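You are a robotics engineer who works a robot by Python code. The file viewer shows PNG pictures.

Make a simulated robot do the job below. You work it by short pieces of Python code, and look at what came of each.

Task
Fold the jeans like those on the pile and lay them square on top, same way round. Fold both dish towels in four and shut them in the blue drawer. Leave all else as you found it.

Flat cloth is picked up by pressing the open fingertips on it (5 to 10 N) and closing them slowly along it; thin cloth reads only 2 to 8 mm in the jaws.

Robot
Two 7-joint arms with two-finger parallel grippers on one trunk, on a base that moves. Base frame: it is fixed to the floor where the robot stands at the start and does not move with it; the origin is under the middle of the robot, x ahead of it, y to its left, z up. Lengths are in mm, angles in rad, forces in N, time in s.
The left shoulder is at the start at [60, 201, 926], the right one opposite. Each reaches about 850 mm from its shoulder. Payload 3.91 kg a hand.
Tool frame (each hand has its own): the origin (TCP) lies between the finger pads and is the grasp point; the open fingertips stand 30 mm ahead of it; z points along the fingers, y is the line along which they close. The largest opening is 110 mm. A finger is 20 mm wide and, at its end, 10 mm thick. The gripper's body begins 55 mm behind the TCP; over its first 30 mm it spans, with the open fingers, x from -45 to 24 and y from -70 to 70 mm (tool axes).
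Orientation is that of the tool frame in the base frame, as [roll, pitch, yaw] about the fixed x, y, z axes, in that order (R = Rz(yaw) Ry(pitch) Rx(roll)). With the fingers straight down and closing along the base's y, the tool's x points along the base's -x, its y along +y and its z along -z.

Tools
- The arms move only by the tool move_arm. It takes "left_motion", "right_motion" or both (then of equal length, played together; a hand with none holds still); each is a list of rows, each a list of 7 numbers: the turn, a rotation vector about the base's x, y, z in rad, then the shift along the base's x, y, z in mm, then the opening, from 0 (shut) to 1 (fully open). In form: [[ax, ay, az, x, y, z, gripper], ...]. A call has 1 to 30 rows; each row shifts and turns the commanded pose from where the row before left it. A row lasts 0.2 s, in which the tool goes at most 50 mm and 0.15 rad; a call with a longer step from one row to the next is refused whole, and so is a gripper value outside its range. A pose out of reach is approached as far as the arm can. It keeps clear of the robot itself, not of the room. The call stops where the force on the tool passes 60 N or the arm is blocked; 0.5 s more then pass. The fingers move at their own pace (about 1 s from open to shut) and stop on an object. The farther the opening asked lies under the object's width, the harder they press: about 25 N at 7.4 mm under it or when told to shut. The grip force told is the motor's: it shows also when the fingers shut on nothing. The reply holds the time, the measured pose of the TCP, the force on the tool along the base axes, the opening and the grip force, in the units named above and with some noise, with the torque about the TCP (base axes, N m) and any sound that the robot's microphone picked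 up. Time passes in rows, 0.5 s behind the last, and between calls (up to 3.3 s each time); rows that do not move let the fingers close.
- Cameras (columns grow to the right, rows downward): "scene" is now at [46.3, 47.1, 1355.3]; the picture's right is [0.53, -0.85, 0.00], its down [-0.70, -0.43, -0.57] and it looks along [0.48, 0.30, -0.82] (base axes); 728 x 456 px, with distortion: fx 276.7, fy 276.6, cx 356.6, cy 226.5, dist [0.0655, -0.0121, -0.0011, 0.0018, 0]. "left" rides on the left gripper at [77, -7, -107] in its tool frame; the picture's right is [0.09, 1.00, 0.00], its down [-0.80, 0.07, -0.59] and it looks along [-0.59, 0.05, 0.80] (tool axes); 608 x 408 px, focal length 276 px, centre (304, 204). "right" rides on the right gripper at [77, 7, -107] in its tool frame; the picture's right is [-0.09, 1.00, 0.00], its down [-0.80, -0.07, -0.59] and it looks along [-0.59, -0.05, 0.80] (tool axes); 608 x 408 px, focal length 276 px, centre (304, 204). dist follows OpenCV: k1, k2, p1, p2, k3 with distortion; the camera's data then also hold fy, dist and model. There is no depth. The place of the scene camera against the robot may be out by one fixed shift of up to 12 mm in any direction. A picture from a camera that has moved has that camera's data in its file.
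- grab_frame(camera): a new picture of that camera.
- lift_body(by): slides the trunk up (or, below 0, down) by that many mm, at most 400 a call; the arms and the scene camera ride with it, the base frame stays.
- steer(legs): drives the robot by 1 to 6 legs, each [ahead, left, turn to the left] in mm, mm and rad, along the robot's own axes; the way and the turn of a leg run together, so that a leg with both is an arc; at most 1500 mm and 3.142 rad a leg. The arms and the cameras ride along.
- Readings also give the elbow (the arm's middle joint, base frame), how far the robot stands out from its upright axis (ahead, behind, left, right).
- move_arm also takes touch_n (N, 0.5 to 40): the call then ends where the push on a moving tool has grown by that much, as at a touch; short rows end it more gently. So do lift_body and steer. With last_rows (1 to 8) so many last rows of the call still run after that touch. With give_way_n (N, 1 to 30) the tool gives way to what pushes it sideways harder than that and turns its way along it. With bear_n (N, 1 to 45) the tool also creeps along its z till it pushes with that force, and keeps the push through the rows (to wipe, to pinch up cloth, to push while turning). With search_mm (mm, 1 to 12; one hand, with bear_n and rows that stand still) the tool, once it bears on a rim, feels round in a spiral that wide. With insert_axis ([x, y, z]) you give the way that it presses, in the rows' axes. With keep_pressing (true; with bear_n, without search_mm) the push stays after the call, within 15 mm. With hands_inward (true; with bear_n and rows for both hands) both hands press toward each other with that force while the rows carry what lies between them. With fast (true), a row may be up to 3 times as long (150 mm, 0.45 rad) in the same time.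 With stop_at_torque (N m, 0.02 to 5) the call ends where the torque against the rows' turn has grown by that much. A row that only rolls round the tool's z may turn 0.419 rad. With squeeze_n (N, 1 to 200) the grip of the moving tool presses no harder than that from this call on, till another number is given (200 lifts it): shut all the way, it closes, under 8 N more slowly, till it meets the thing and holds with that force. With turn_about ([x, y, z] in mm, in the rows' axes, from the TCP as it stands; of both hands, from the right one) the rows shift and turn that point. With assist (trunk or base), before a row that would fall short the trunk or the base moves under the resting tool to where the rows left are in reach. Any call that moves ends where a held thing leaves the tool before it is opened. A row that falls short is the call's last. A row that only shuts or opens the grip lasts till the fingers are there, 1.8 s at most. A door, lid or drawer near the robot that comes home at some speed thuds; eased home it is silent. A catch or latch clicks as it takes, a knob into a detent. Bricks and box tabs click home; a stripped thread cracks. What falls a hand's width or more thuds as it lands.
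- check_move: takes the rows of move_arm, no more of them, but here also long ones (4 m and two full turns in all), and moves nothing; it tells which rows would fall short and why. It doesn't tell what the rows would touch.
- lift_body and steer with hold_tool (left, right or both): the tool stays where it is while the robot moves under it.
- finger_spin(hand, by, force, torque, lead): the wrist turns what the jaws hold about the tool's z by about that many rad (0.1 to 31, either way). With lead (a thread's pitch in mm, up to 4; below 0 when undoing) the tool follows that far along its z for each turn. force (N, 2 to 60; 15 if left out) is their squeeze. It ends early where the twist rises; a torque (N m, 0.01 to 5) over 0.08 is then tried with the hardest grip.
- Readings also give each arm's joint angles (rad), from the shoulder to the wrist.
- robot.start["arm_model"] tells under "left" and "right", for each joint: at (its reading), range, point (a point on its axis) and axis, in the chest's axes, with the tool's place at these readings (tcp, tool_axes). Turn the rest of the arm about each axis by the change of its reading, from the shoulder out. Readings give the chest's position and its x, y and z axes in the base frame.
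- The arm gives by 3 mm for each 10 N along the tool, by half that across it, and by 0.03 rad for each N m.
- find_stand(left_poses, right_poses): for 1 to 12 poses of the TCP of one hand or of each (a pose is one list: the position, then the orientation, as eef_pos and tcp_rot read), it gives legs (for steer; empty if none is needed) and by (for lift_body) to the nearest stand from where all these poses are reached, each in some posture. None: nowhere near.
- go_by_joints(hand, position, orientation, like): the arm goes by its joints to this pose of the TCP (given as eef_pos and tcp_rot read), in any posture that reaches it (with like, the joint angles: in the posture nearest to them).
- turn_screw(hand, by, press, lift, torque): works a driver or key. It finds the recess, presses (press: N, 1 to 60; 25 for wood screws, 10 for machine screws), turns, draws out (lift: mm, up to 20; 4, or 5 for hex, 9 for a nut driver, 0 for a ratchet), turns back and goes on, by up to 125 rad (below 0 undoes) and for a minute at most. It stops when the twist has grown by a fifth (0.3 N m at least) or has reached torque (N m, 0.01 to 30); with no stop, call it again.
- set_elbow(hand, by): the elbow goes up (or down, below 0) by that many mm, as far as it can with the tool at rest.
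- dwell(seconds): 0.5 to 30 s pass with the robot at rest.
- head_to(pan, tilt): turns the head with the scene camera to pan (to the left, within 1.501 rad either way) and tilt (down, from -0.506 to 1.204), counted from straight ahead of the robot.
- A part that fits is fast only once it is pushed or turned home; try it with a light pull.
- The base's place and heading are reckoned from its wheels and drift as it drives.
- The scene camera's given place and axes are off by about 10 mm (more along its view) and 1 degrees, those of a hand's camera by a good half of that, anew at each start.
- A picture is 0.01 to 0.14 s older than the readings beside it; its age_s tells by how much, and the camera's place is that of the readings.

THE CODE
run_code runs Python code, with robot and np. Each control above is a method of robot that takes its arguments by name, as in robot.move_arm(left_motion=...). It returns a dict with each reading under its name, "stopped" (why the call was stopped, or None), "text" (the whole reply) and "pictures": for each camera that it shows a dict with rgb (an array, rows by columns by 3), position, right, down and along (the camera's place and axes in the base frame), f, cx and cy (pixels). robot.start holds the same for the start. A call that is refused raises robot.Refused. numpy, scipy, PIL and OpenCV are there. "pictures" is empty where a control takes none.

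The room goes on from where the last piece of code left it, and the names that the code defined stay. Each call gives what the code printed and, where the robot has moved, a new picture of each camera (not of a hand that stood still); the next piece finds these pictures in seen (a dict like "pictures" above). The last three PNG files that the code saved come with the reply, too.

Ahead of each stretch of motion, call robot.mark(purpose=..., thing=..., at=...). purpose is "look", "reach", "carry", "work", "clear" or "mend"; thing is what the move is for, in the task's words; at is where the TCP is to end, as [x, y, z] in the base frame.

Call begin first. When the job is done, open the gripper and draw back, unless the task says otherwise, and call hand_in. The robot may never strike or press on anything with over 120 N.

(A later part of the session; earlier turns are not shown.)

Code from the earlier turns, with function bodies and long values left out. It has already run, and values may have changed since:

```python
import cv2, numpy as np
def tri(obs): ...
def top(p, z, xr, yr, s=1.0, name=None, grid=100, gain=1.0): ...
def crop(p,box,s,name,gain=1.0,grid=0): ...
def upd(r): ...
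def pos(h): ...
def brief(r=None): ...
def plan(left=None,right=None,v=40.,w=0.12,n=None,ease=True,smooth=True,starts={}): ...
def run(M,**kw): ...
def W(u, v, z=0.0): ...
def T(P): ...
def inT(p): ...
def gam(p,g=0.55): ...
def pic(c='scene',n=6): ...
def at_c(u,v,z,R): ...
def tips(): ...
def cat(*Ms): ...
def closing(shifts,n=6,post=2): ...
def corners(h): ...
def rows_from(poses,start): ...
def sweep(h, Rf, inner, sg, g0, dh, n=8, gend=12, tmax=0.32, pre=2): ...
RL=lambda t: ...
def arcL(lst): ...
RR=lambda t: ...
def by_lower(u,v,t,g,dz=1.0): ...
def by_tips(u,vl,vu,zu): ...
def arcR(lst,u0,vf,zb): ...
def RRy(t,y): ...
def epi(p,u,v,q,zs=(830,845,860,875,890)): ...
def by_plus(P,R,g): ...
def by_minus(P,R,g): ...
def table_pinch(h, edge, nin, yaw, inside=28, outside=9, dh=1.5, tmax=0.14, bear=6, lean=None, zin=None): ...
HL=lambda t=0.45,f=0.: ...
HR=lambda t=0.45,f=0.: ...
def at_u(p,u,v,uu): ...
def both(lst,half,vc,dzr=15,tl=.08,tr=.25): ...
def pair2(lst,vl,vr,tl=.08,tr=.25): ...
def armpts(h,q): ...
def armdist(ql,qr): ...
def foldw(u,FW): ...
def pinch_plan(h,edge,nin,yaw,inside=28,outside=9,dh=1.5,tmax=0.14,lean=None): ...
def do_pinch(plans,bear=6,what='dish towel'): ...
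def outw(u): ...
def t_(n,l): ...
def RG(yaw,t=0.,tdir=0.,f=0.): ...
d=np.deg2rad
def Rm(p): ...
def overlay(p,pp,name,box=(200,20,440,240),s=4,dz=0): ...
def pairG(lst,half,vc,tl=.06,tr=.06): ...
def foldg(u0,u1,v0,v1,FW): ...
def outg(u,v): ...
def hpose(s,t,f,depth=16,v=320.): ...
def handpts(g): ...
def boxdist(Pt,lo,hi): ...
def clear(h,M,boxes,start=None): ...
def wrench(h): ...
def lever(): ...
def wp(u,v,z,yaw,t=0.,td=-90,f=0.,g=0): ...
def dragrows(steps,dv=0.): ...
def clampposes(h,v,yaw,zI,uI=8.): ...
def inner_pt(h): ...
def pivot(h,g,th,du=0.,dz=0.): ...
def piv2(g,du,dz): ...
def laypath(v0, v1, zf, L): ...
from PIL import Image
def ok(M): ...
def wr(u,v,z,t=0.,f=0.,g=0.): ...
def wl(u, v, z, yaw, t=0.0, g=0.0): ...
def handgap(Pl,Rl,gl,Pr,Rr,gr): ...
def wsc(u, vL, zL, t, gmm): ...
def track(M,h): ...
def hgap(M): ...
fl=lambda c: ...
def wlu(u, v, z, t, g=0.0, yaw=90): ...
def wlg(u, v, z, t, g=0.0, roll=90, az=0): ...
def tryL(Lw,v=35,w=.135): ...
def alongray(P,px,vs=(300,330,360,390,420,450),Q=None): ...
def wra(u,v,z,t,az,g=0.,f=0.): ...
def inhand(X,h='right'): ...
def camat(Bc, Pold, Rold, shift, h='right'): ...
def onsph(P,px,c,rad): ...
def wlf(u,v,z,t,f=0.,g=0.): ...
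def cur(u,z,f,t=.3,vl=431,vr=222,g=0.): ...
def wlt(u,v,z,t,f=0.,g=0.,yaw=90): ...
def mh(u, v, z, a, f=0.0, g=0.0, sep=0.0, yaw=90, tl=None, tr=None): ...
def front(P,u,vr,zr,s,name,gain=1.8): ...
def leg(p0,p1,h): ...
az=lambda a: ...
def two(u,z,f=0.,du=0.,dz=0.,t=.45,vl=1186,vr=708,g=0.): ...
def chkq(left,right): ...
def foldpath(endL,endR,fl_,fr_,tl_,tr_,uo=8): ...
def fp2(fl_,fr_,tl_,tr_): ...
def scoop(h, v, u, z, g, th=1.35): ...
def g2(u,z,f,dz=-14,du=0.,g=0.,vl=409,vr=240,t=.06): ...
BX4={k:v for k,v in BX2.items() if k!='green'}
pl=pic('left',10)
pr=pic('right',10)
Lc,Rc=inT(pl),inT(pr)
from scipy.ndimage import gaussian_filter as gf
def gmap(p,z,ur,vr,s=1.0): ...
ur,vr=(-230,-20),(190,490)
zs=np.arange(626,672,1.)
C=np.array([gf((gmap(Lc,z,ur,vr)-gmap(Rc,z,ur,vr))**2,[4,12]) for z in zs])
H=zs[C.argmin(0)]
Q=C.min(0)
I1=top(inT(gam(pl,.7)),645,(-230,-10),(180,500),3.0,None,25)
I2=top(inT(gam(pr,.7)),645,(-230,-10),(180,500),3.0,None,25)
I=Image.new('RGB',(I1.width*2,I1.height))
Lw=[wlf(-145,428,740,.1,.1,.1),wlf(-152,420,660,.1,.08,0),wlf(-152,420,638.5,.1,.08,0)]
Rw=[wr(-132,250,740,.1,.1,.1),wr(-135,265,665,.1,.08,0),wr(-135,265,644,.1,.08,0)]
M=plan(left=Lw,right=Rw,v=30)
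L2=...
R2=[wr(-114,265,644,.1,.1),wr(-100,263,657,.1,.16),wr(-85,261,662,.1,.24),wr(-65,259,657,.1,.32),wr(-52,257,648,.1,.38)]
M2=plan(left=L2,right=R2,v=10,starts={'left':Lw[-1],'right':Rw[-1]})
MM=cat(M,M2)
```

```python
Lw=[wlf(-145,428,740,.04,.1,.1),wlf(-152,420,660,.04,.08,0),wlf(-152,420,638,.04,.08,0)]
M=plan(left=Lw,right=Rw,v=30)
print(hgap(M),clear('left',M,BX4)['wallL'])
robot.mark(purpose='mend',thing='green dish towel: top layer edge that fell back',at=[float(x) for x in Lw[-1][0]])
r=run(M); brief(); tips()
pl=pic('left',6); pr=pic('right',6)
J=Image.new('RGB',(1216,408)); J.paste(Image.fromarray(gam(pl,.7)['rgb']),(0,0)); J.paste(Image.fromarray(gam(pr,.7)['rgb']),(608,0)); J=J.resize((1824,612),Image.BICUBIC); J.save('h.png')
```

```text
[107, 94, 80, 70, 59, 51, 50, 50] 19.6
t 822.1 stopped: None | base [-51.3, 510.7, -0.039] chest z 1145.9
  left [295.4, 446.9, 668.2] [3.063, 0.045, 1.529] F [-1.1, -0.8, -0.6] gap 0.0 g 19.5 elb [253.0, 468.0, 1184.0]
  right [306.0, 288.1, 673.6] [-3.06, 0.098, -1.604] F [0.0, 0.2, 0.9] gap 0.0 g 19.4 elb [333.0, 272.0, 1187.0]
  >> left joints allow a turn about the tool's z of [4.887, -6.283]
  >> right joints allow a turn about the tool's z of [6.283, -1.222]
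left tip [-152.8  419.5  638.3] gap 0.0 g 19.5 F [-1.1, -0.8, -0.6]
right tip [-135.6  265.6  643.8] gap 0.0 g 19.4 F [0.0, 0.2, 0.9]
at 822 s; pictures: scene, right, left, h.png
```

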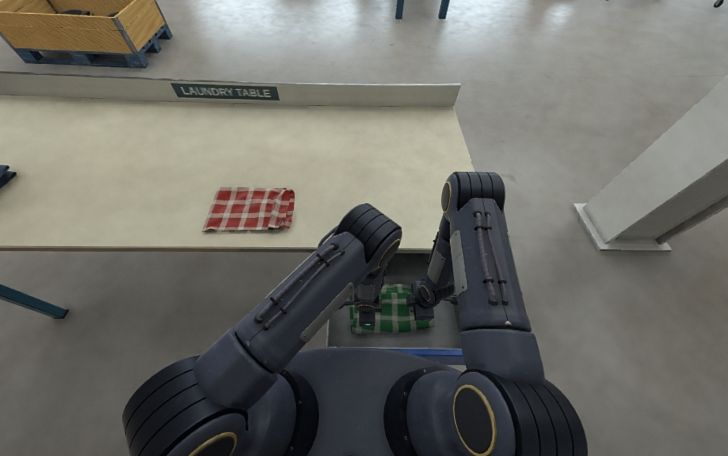

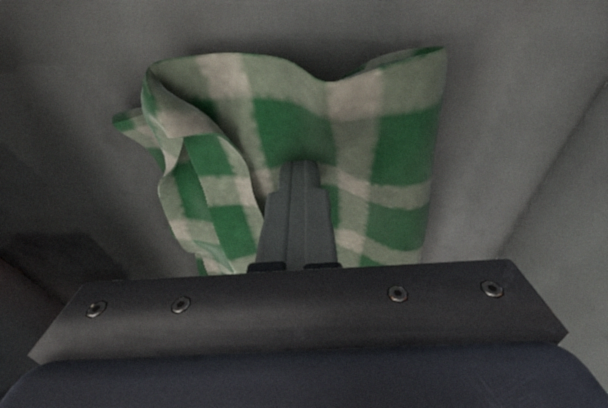

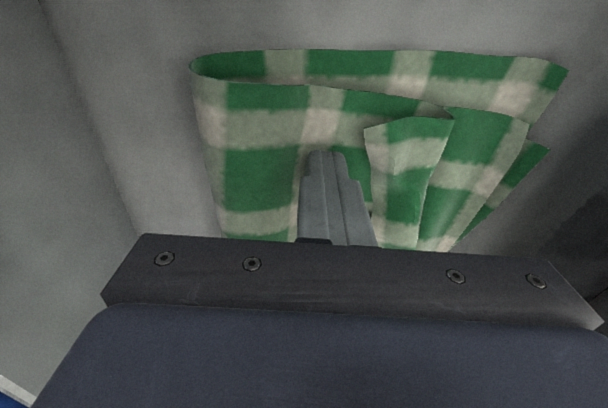

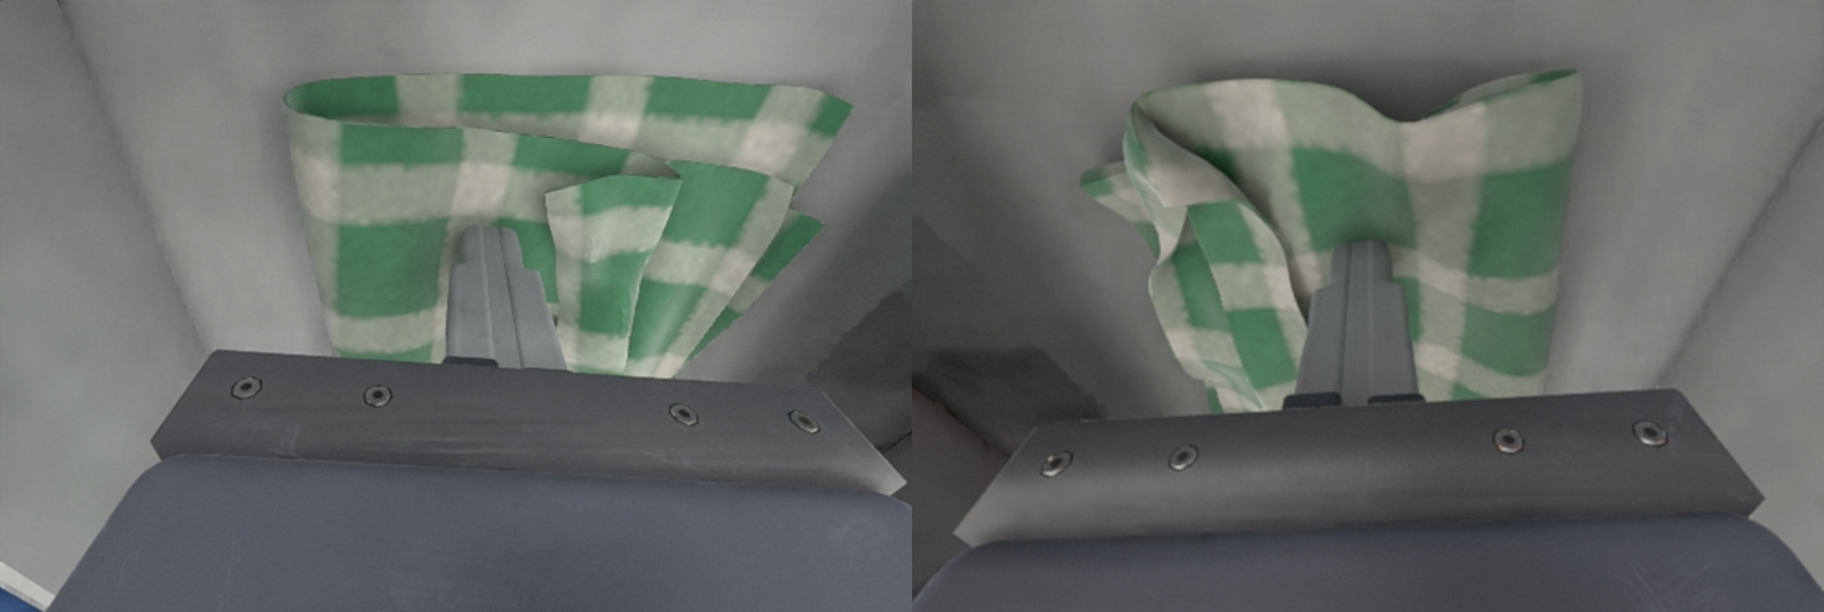

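```python
L2=[wlf(-130,420,638.5,.04,.08),wlf(-114,419,652,.04,.14),wlf(-100,417,660,.04,.2)]
R2=[wr(-114,265,646,.1,.1),wr(-101,263,655,.1,.16),wr(-88,261,660,.1,.24)]
M=plan(left=L2,right=R2,v=10)
print(hgap(M),clear('left',M,BX4)['wallL'])
robot.mark(purpose='mend',thing='green dish towel: top layer edge that fell back',at=[float(x) for x in L2[-1][0]])
r=run(M); tips()
def hh():
    global pl,pr
    pl=pic('left',6); pr=pic('right',6)
    J=Image.new('RGB',(1216,408)); J.paste(Image.fromarray(gam(pl,.7)['rgb']),(0,0)); J.paste(Image.fromarray(gam(pr,.7)['rgb']),(608,0)); J=J.resize((1824,612),Image.BICUBIC); J.save('h.png')
hh()
```

```text
[49, 50, 50, 50, 50, 49, 49] 19.5
left tip [-99.3 416.3 660. ] gap 0.0 g 19.1 F [-0.9, -0.9, -0.6]
right tip [-87.5 260.7 659.8] gap 0.0 g 19.5 F [-0.1, 0.5, 0.3]
at 824 s; pictures: scene, right, left, h.png
```

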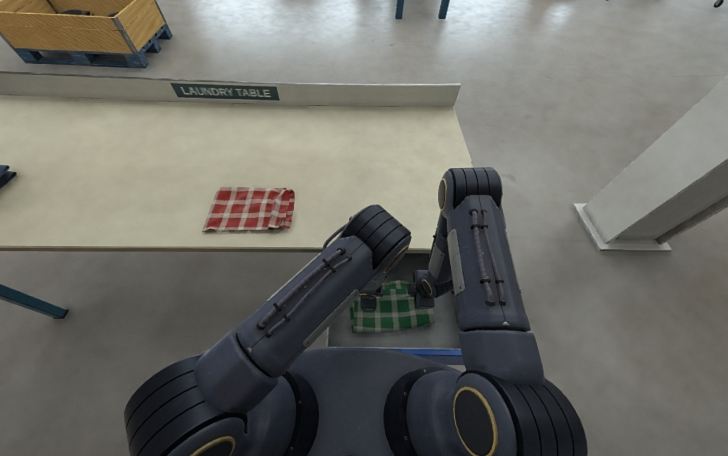

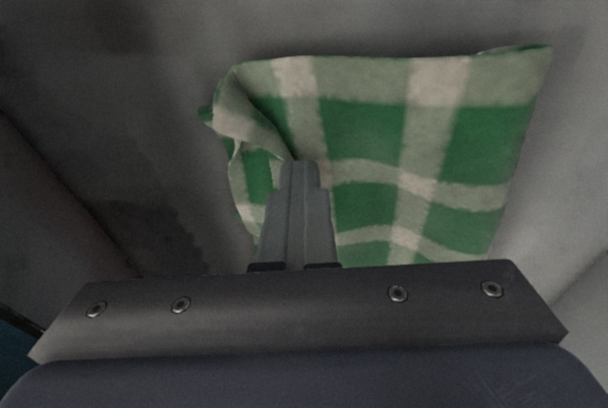

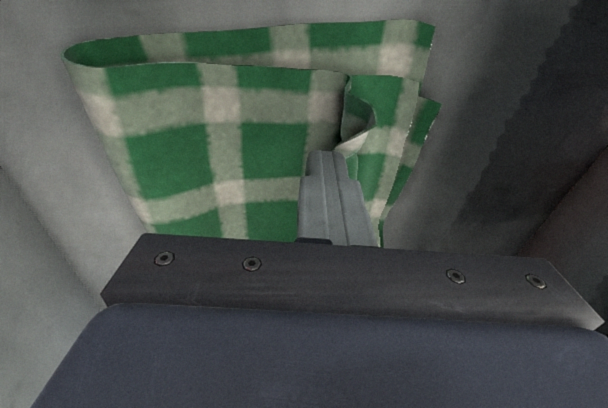

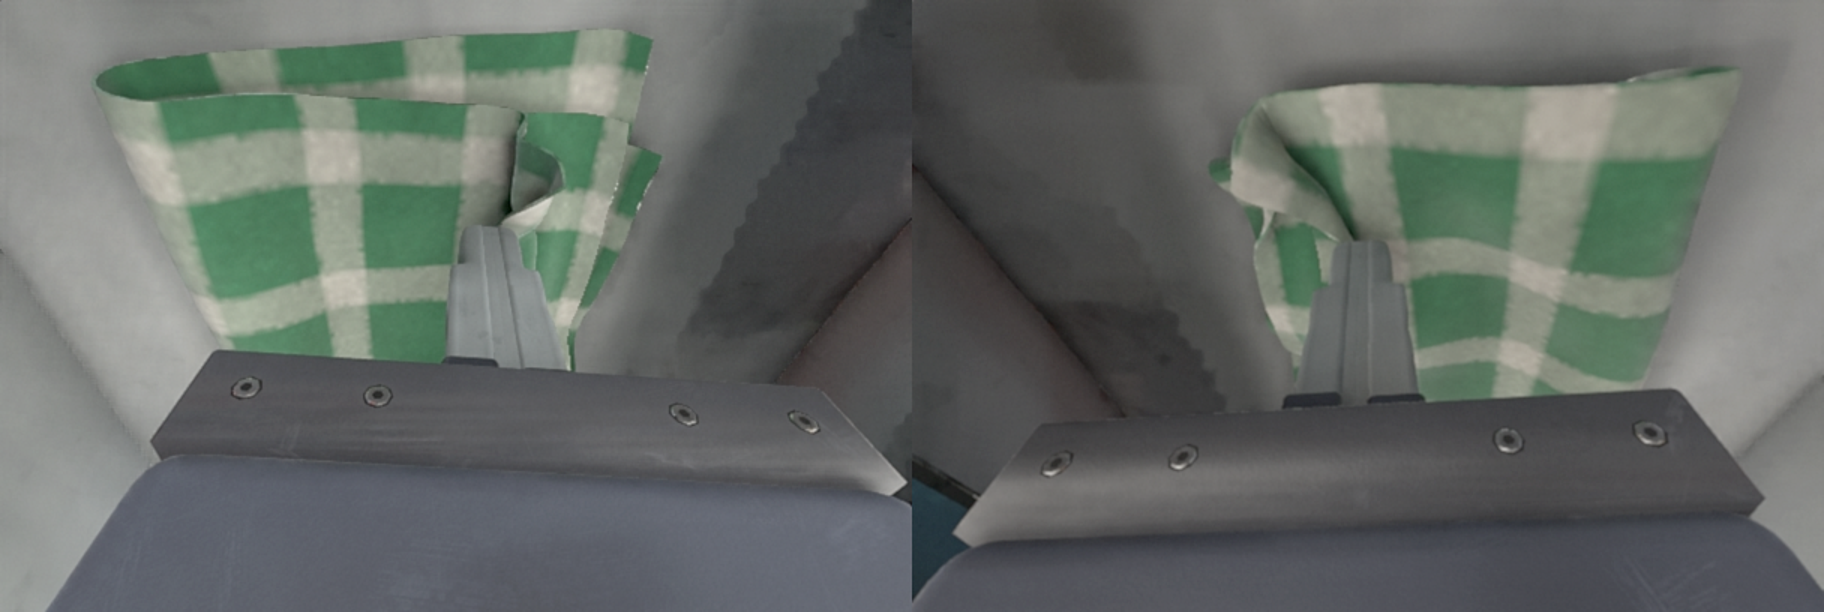

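```python
I1=crop(gam(pl,.7),(270,40,450,250),5,'a.png',grid=20)
I2=crop(gam(pr,.7),(180,40,360,250),5,'b.png',grid=20)
I=Image.new('RGB',(1800,1050)); I.paste(I1,(0,0)); I.paste(I2,(900,0)); I.save('a.png')
ps=pic('scene',8)
crop(gam(ps,.7),(335,265,450,345),10,'c.png',grid=10)
import os; os.remove('b.png')
```

```text
at 824 s; pictures: a.png, c.png
```

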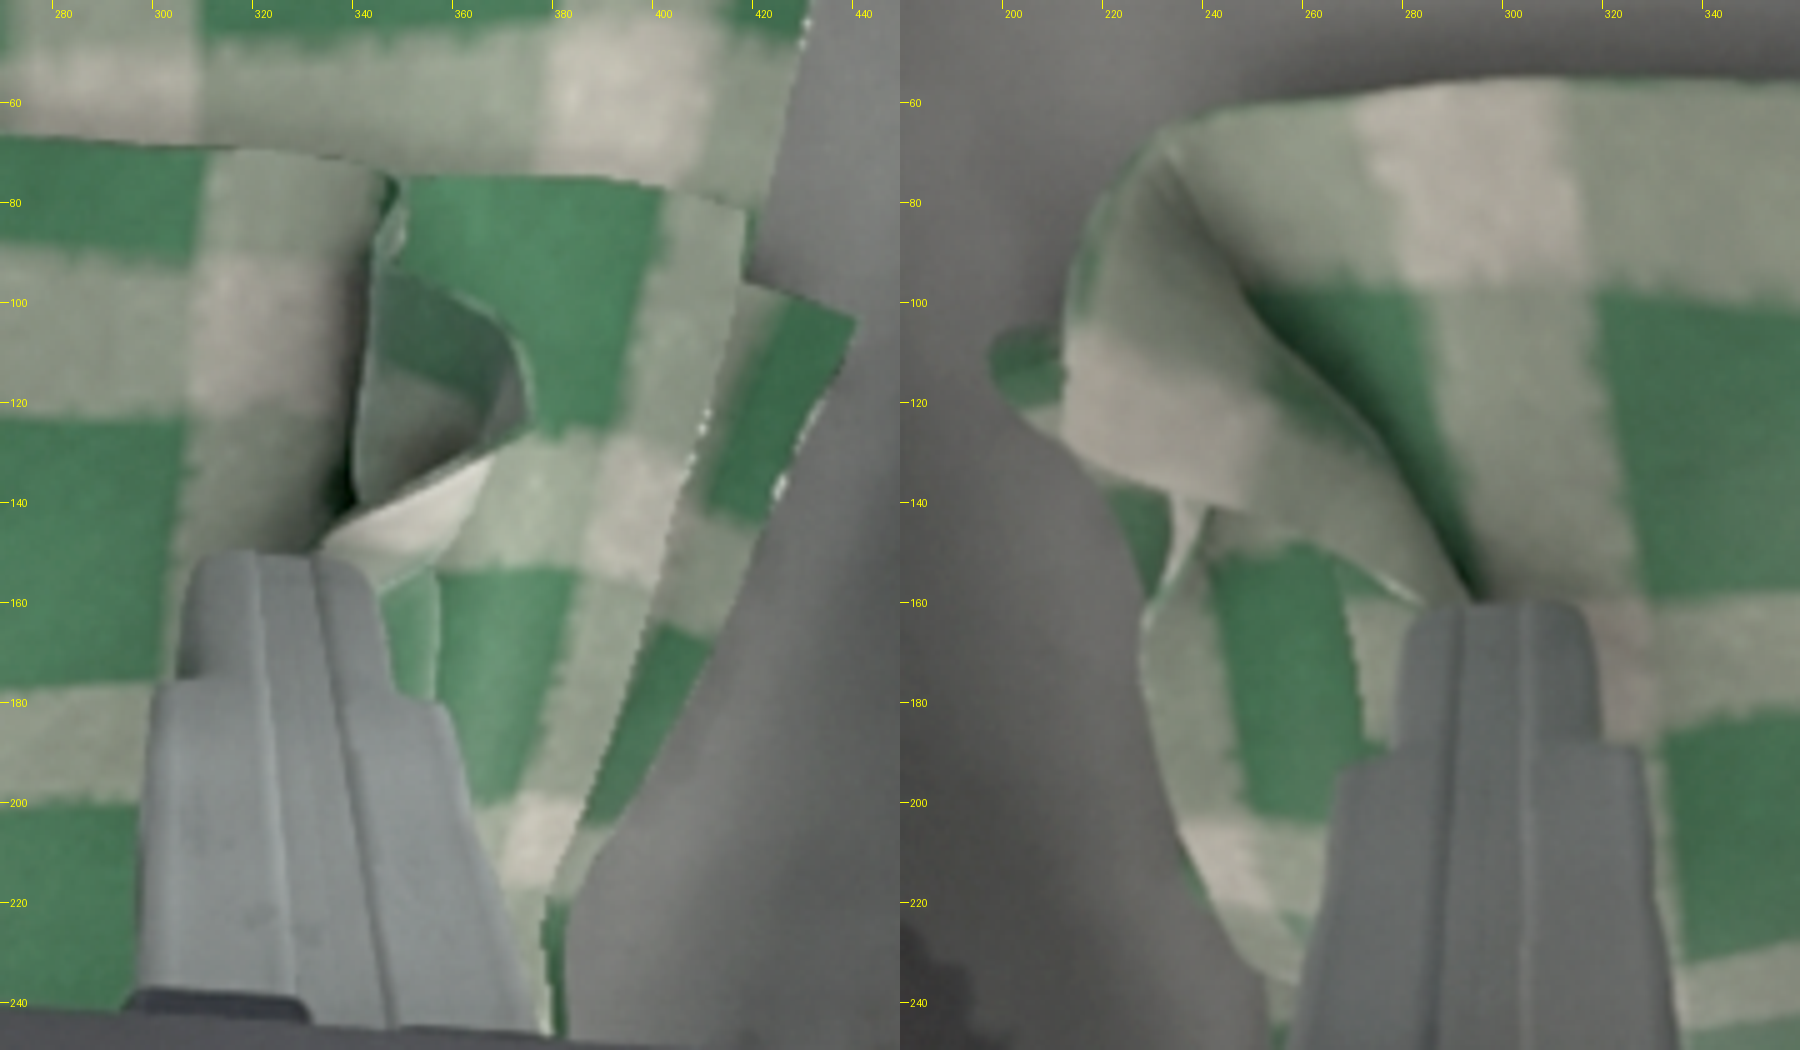

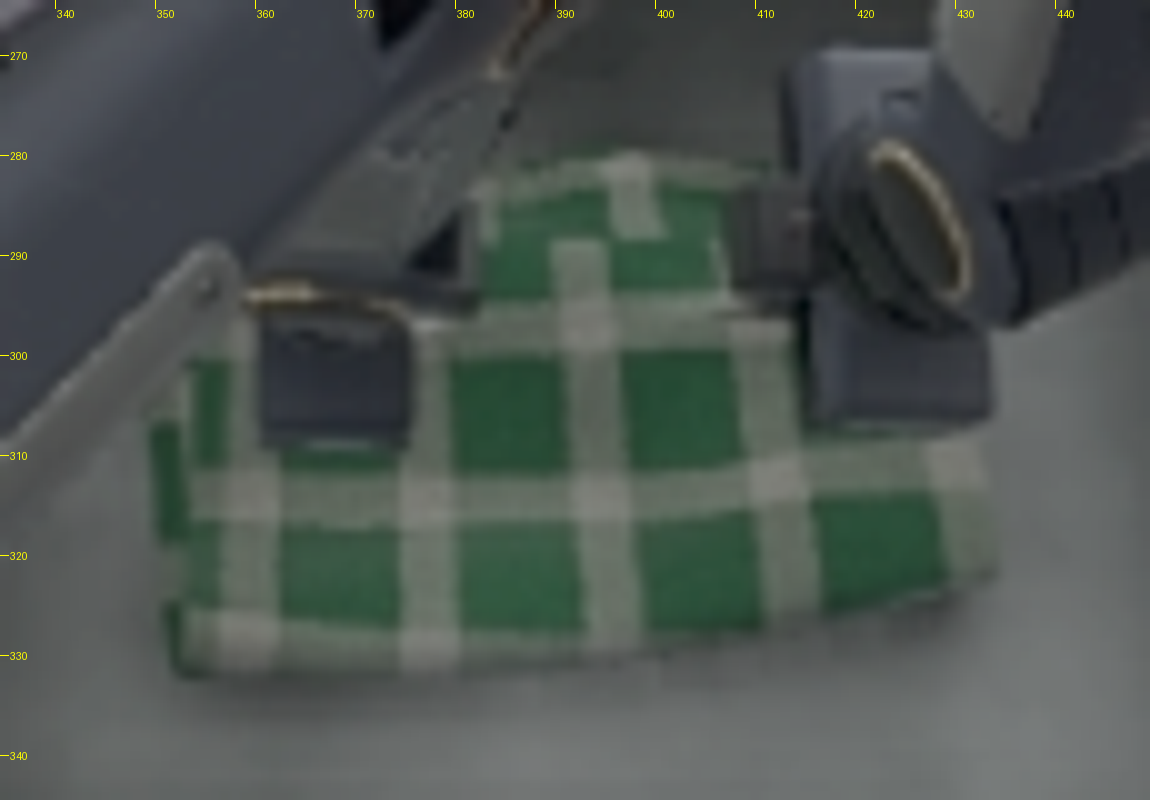

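```python
L2=[wlf(-78,418,654,.04,.28),wlf(-52,420,645,.04,.36)]
M=plan(left=L2,v=10)
print(clear('left',M,BX4))
robot.mark(purpose='mend',thing='green dish towel: top layer edge that fell back',at=[float(x) for x in L2[-1][0]])
r=run(M); tips(); hh()
ps=pic('scene',8)
crop(gam(ps,.7),(335,265,450,345),10,'c.png',grid=10)
```

```text
{'slab': np.float64(27.5), 'leg': np.float64(291.3), 'panel': np.float64(88.8), 'bar': np.float64(151.4), 'wallR': np.float64(239.8), 'wallL': np.float64(13.7), 'apron': np.float64(51.3), 'floor': np.float64(13.1), 'chest': np.float64(140.4)}
left tip [-52.3 420.1 644.9] gap 0.0 g 19.7 F [-0.8, -0.9, -0.1]
right tip [-87.5 260.8 659.7] gap 0.0 g 19.8 F [0.0, 0.5, 0.2]
at 826 s; pictures: scene, left, h.png, c.png
```

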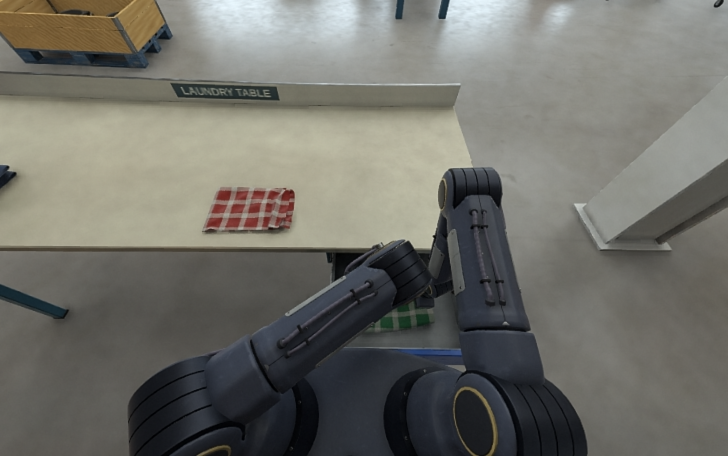

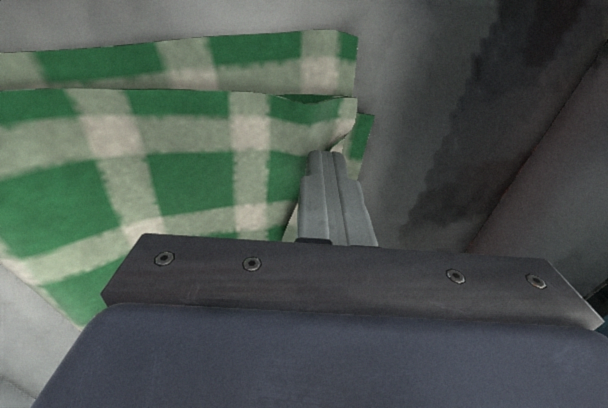

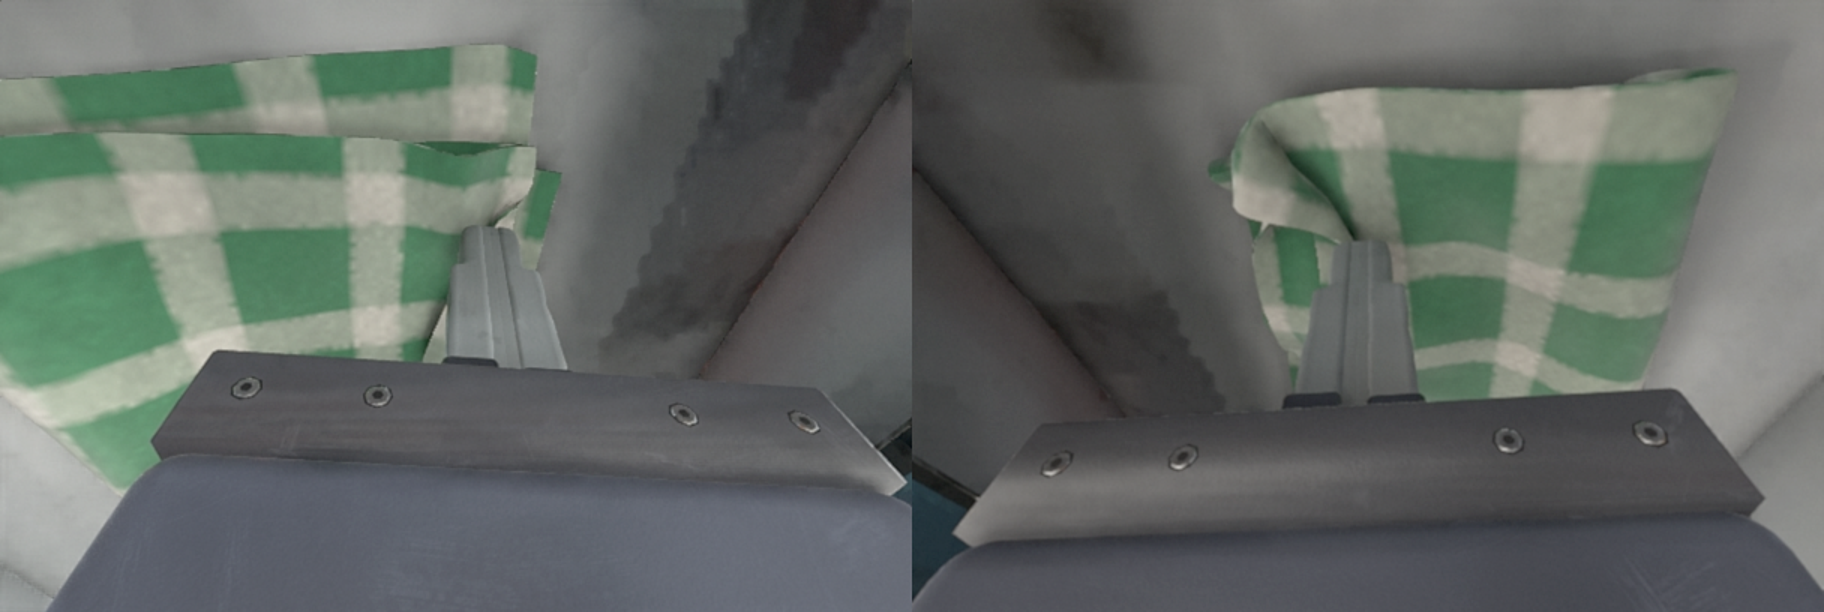

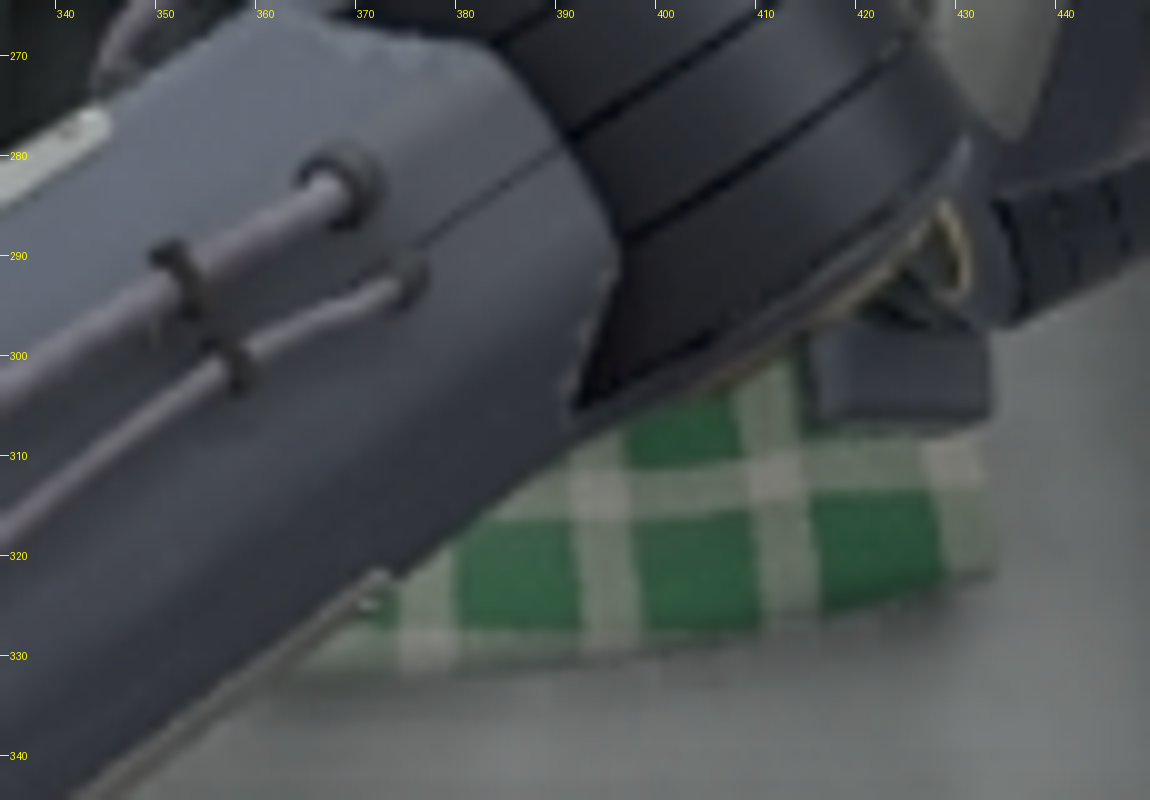

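```python
brief()
Rw=[wr(-90,258,700,.1,.24,0.1),wr(-105,190,810,.15,.2,.3)]
M=plan(right=Rw,v=35)
print(clear('right',M,BX4))
if ok(M):
    robot.mark(purpose='clear',thing='green dish towel',at=[float(x) for x in Rw[-1][0]])
    r=run(M)
    robot.mark(purpose='mend',thing='green dish towel: top layer edge that fell back',at=[float(x) for x in pos('left')])
    r=upd(robot.set_elbow(hand='left',by=200)); print(r['text'][:200])
brief(); tips(); hh()
ps=pic('scene',8)
crop(gam(ps,.7),(335,265,450,345),10,'c.png',grid=10)
```

```text
t 825.6 stopped: None | base [-51.3, 510.7, -0.039] chest z 1145.9
  left [387.9, 443.6, 673.0] [2.789, 0.04, 1.515] F [-0.8, -0.9, -0.1] gap 0.0 g 19.7 elb [200.0, 423.0, 1154.0]
  right [349.3, 281.5, 688.7] [-2.902, 0.098, -1.588] F [0.0, 0.5, 0.2] gap 0.0 g 19.8 elb [332.0, 282.0, 1198.0]
  >> left joints allow a turn about the tool's z of [1.222, -6.109]
{'slab': np.float64(40.9), 'leg': np.float64(142.5), 'panel': np.float64(93.5), 'bar': np.float64(160.9), 'wallR': np.float64(51.6), 'wallL': np.float64(225.4), 'apron': np.float64(74.9), 'floor': np.float64(45.7), 'chest': np.float64(111.1)}
every row is in reach
t: 829.4
left_eef_pos: [387.6, 443.9, 672.1]
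left_tcp_rot: [2.789, 0.042, 1.515]
left_ft_force: [-0.9, -0.7, -0.6]
left_ft_torque: [0.08, -0.13, 0.01]
left_finger_gap: 0.0
left_grasp_force: 19.0
left_
t 829.4 stopped: None | base [-51.3, 510.7, -0.039] chest z 1145.8
  left [387.6, 443.9, 672.1] [2.789, 0.042, 1.515] F [-0.9, -0.7, -0.6] gap 0.0 g 19.0 elb [234.0, 449.0, 1166.0]
  right [329.9, 209.5, 839.4] [-2.939, 0.143, -1.579] F [0.0, 0.6, 0.1] gap 34.1 g 0.0 elb [221.0, 139.0, 1341.0]
  >> left hand out of reach, approached as far as the arm can row 1
left tip [-52.6 420.3 644. ] gap 0.0 g 19.0 F [-0.9, -0.7, -0.6]
right tip [-105.   189.5  810.3] gap 34.1 g 0.0 F [0.0, 0.6, 0.1]
at 829 s; pictures: scene, right, h.png, c.png
```

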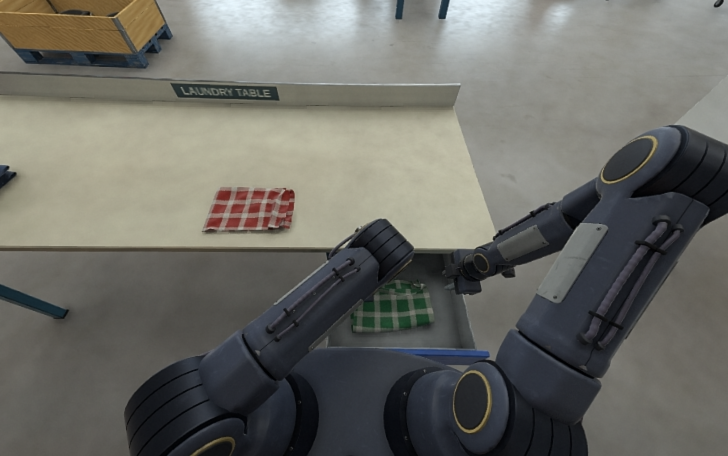

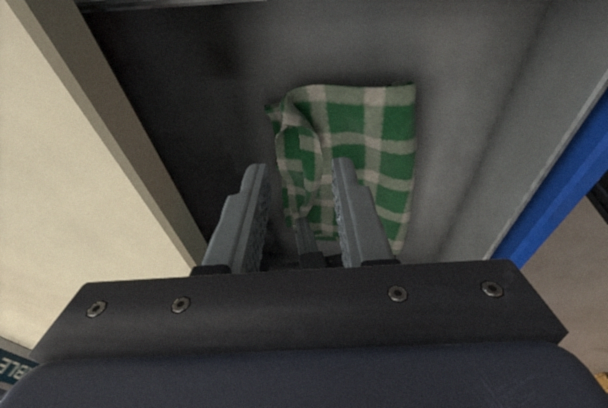

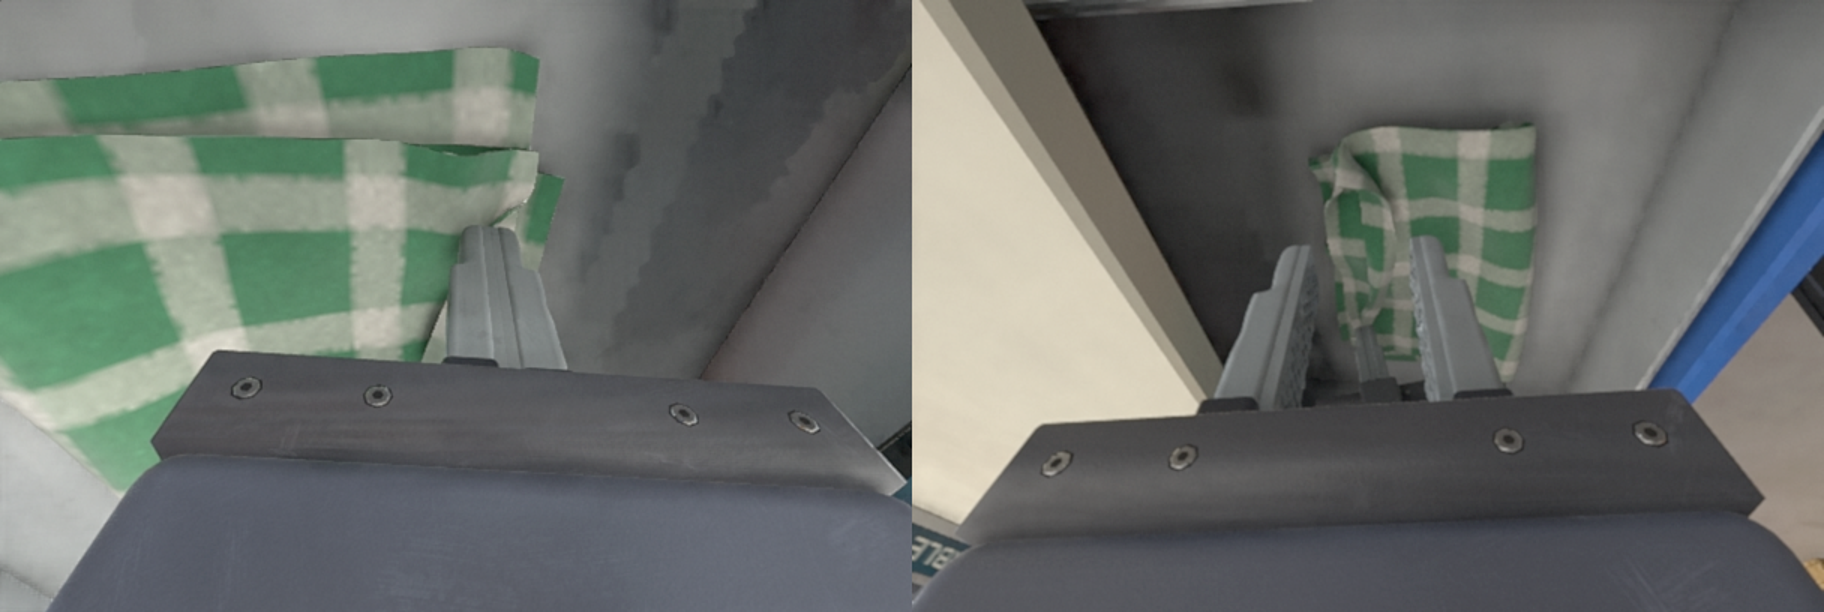

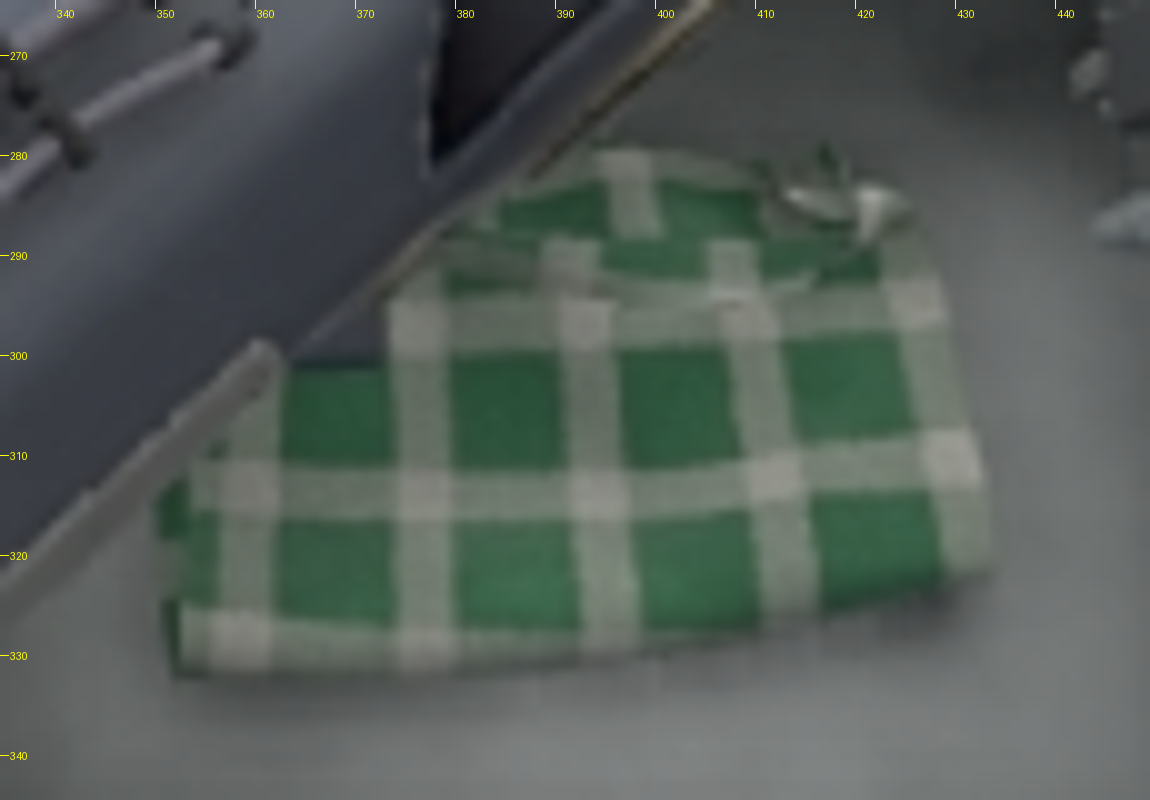

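```python
pr=pic('right',12)
crop(gam(pr,.65),(255,70,375,270),7,'b.png',grid=20)
top(inT(gam(pr,.65)),648,(-230,-10),(170,490),3.5,'t.png',25)
```

```text
at 829 s; pictures: b.png, t.png
```

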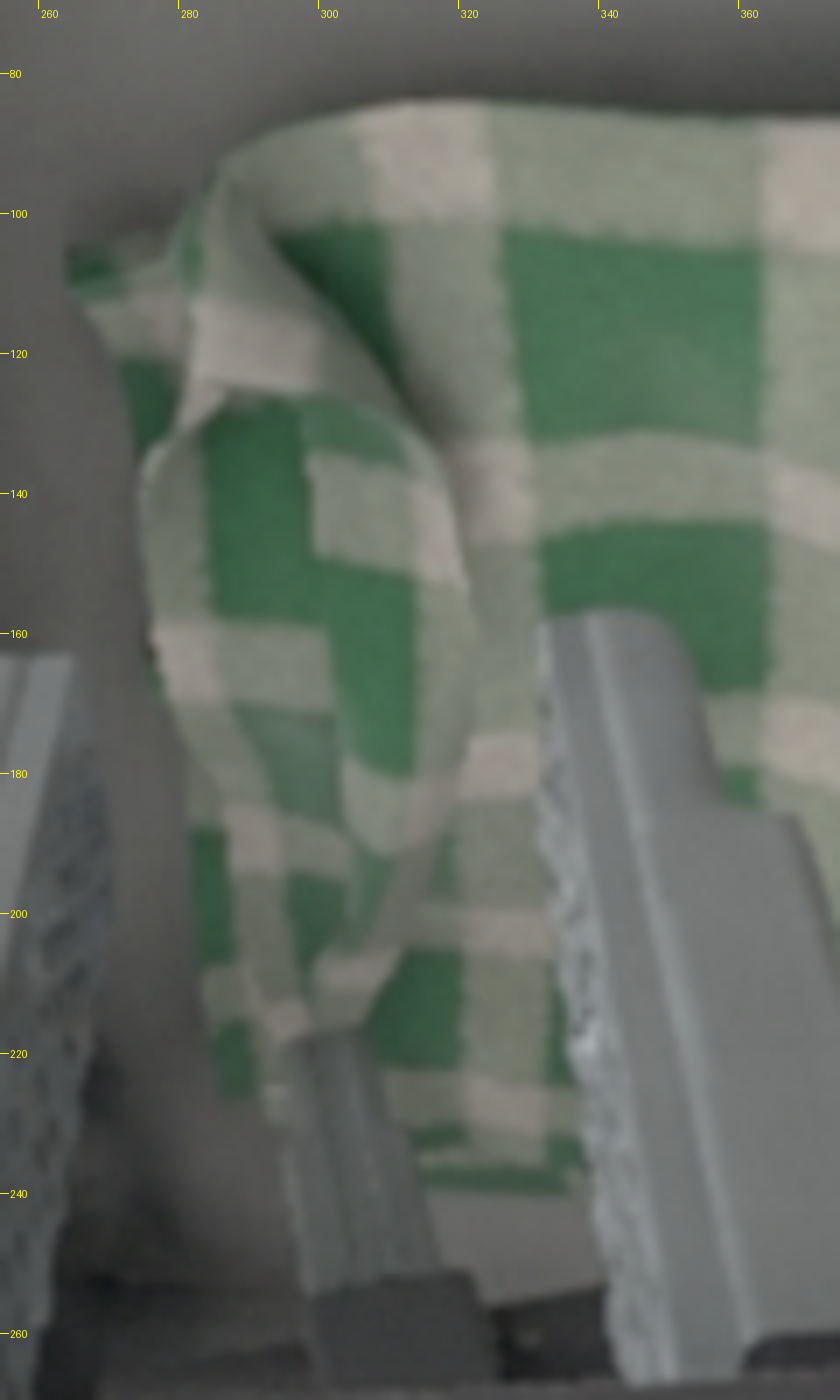

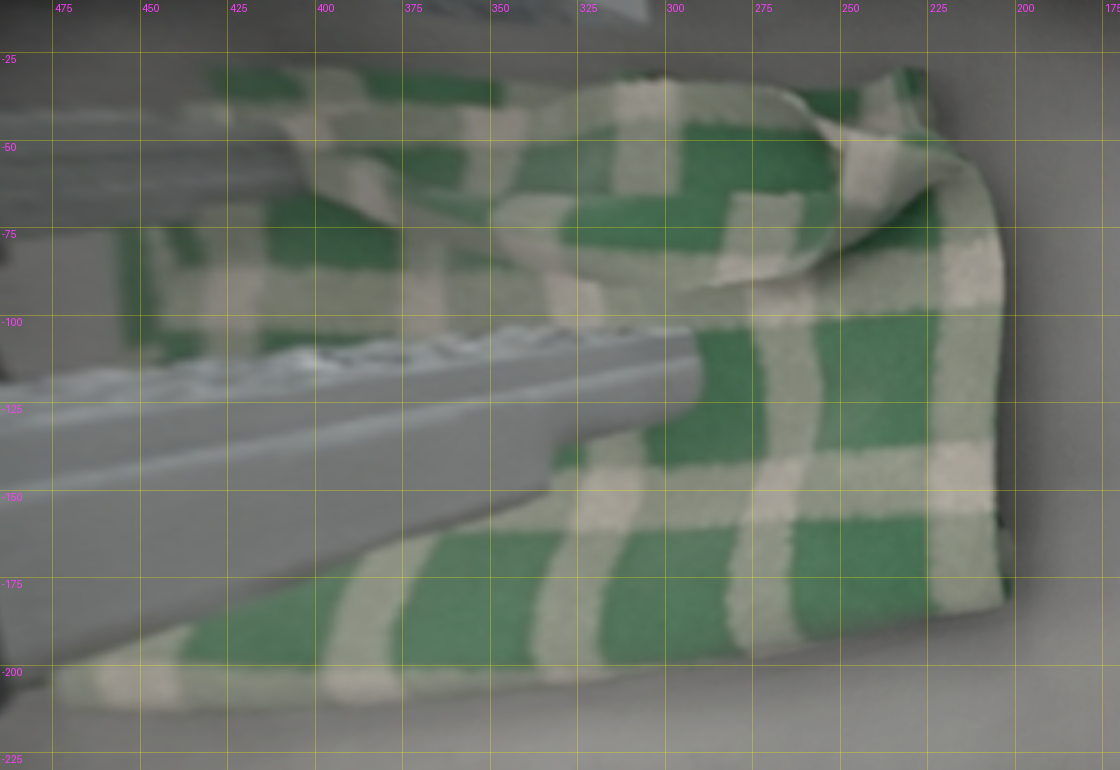

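```python
def rsw(g,f,z=633.5,u=-136,v=288,yaw=82,t=.06):
    R=RG(d(yaw),t,d(90),f)
    return W(u,v,z+10*np.sin(f)+10*np.sin(t))-R.apply([0,g/2,30]),R,g/110
Rw=[rsw(24,.18,740,-134,255),rsw(22,.16,675,-136,285),rsw(22,.16,637)]
M=plan(right=Rw,v=30)
S=[rsw(22,.16,637),rsw(55,.10,637),rsw(95,.075,637)]
M2=plan(right=S[1:],starts={'right':S[0]},n=9)
MM=cat(M,M2); MM2=dict(MM,left_motion=[[0]*7]*len(MM['right_motion']))
print(hgap(MM2)); print(clear('right',MM,BX4))
print([T(p+R.apply([0,-g*55-10,30])).round(0) for p,R,g in S],[T(p+R.apply([0,g*55,30])).round(0) for p,R,g in S])
if ok(MM):
    robot.mark(purpose='mend',thing='green dish towel: top layer edge that fell back',at=[float(x) for x in Rw[-1][0]])
    r=run(M); brief(); tips(); hh()
```

```text
[148, 123, 93, 66, 42, 25, 22, 21, 20, 20, 22, 22, 21, 19, 19, 21, 22]
{'slab': np.float64(29.6), 'leg': np.float64(152.8), 'panel': np.float64(61.8), 'bar': np.float64(119.9), 'wallR': np.float64(51.9), 'wallL': np.float64(181.6), 'apron': np.float64(56.7), 'floor': np.float64(8.7), 'chest': np.float64(95.8)}
[array([-105.,  284.,  644.]), array([-72., 279., 644.]), array([-32., 273., 645.])] [array([-136.,  288.,  639.]), array([-136.,  288.,  639.]), array([-136.,  288.,  638.])]
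every row is in reach
t 831.3 stopped: None | base [-51.3, 510.7, -0.039] chest z 1144.0
  left [387.5, 443.9, 672.5] [2.789, 0.042, 1.515] F [-0.8, -0.9, -0.3] gap 0.0 g 19.4 elb [233.0, 448.0, 1167.0]
  right [315.2, 310.5, 670.0] [-2.995, 0.082, -1.744] F [0.2, 0.3, 0.9] gap 21.1 g 0.0 elb [334.0, 324.0, 1180.0]
  >> right joints allow a turn about the tool's z of [6.283, -0.175]
left tip [-52.7 420.3 644.4] gap 0.0 g 19.4 F [-0.8, -0.9, -0.3]
right tip [-125.1  287.2  640.4] gap 21.1 g 0.0 F [0.2, 0.3, 0.9]
at 831 s; pictures: scene, right, h.png
```

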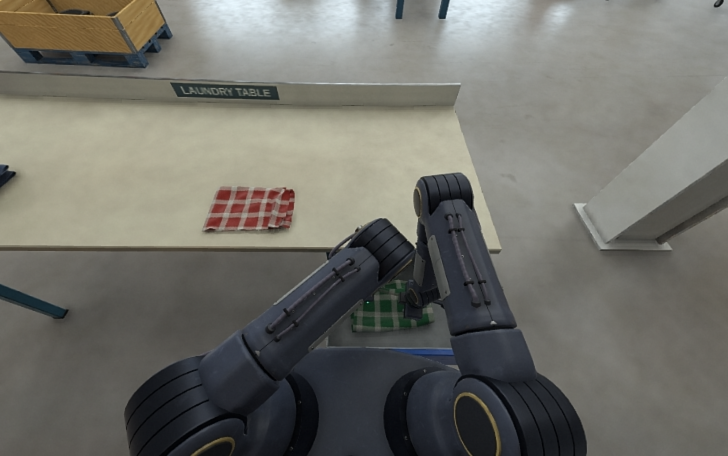

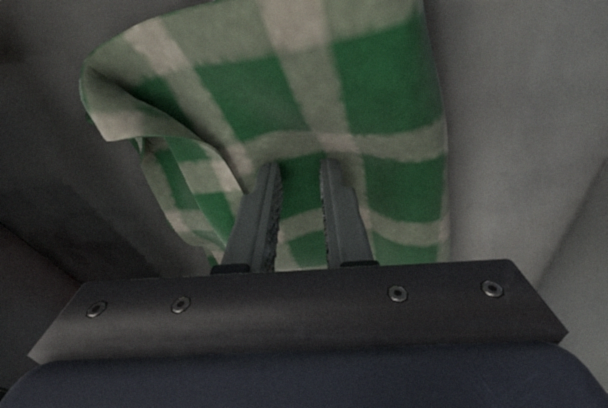

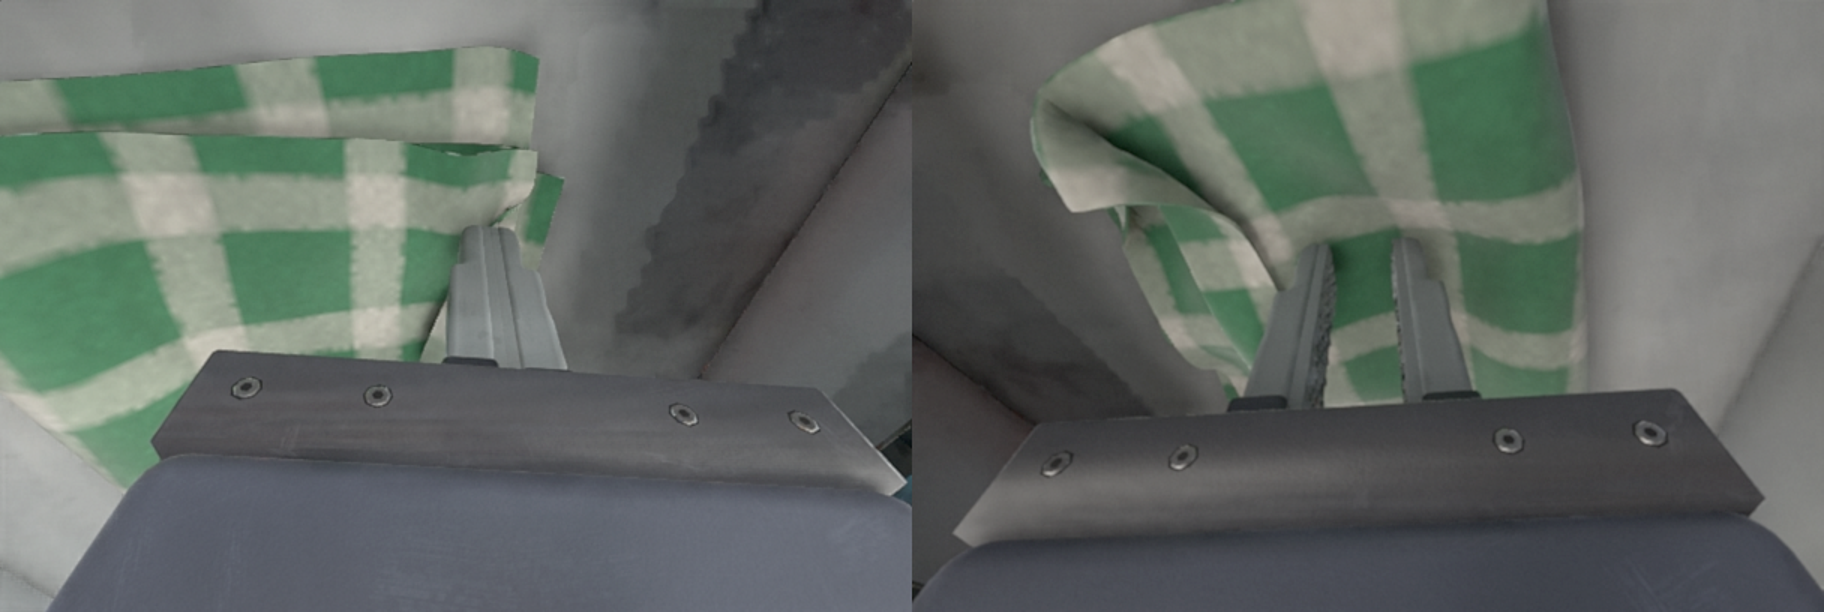

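```python
M2=plan(right=S[1:],n=9)
rows=[[0,0,0,0,0,0,22/110]]*4+M2['right_motion']
robot.mark(purpose='mend',thing='green dish towel: top layer edge that fell back',at=[float(x) for x in S[-1][0]])
r=run({'right_motion':rows},bear_n=3,insert_axis=[0,0,-1]); brief(); tips(); hh()
```

```text
t 834.4 stopped: None | base [-51.3, 510.7, -0.039] chest z 1144.0
  left [387.5, 443.8, 672.5] [2.789, 0.042, 1.515] F [-0.9, -0.9, -0.3] gap 0.0 g 18.6 elb [233.0, 448.0, 1167.0]
  right [352.6, 302.7, 668.6] [-3.079, 0.073, -1.744] F [-0.7, 0.8, 2.4] gap 95.4 g 0.3 elb [334.0, 281.0, 1186.0]
  >> right joints allow a turn about the tool's z of [6.283, -1.571]
left tip [-52.7 420.2 644.4] gap 0.0 g 18.6 F [-0.9, -0.9, -0.3]
right tip [-89.9 281.1 638.7] gap 95.4 g 0.3 F [-0.7, 0.8, 2.4]
at 834 s; pictures: scene, right, h.png
```

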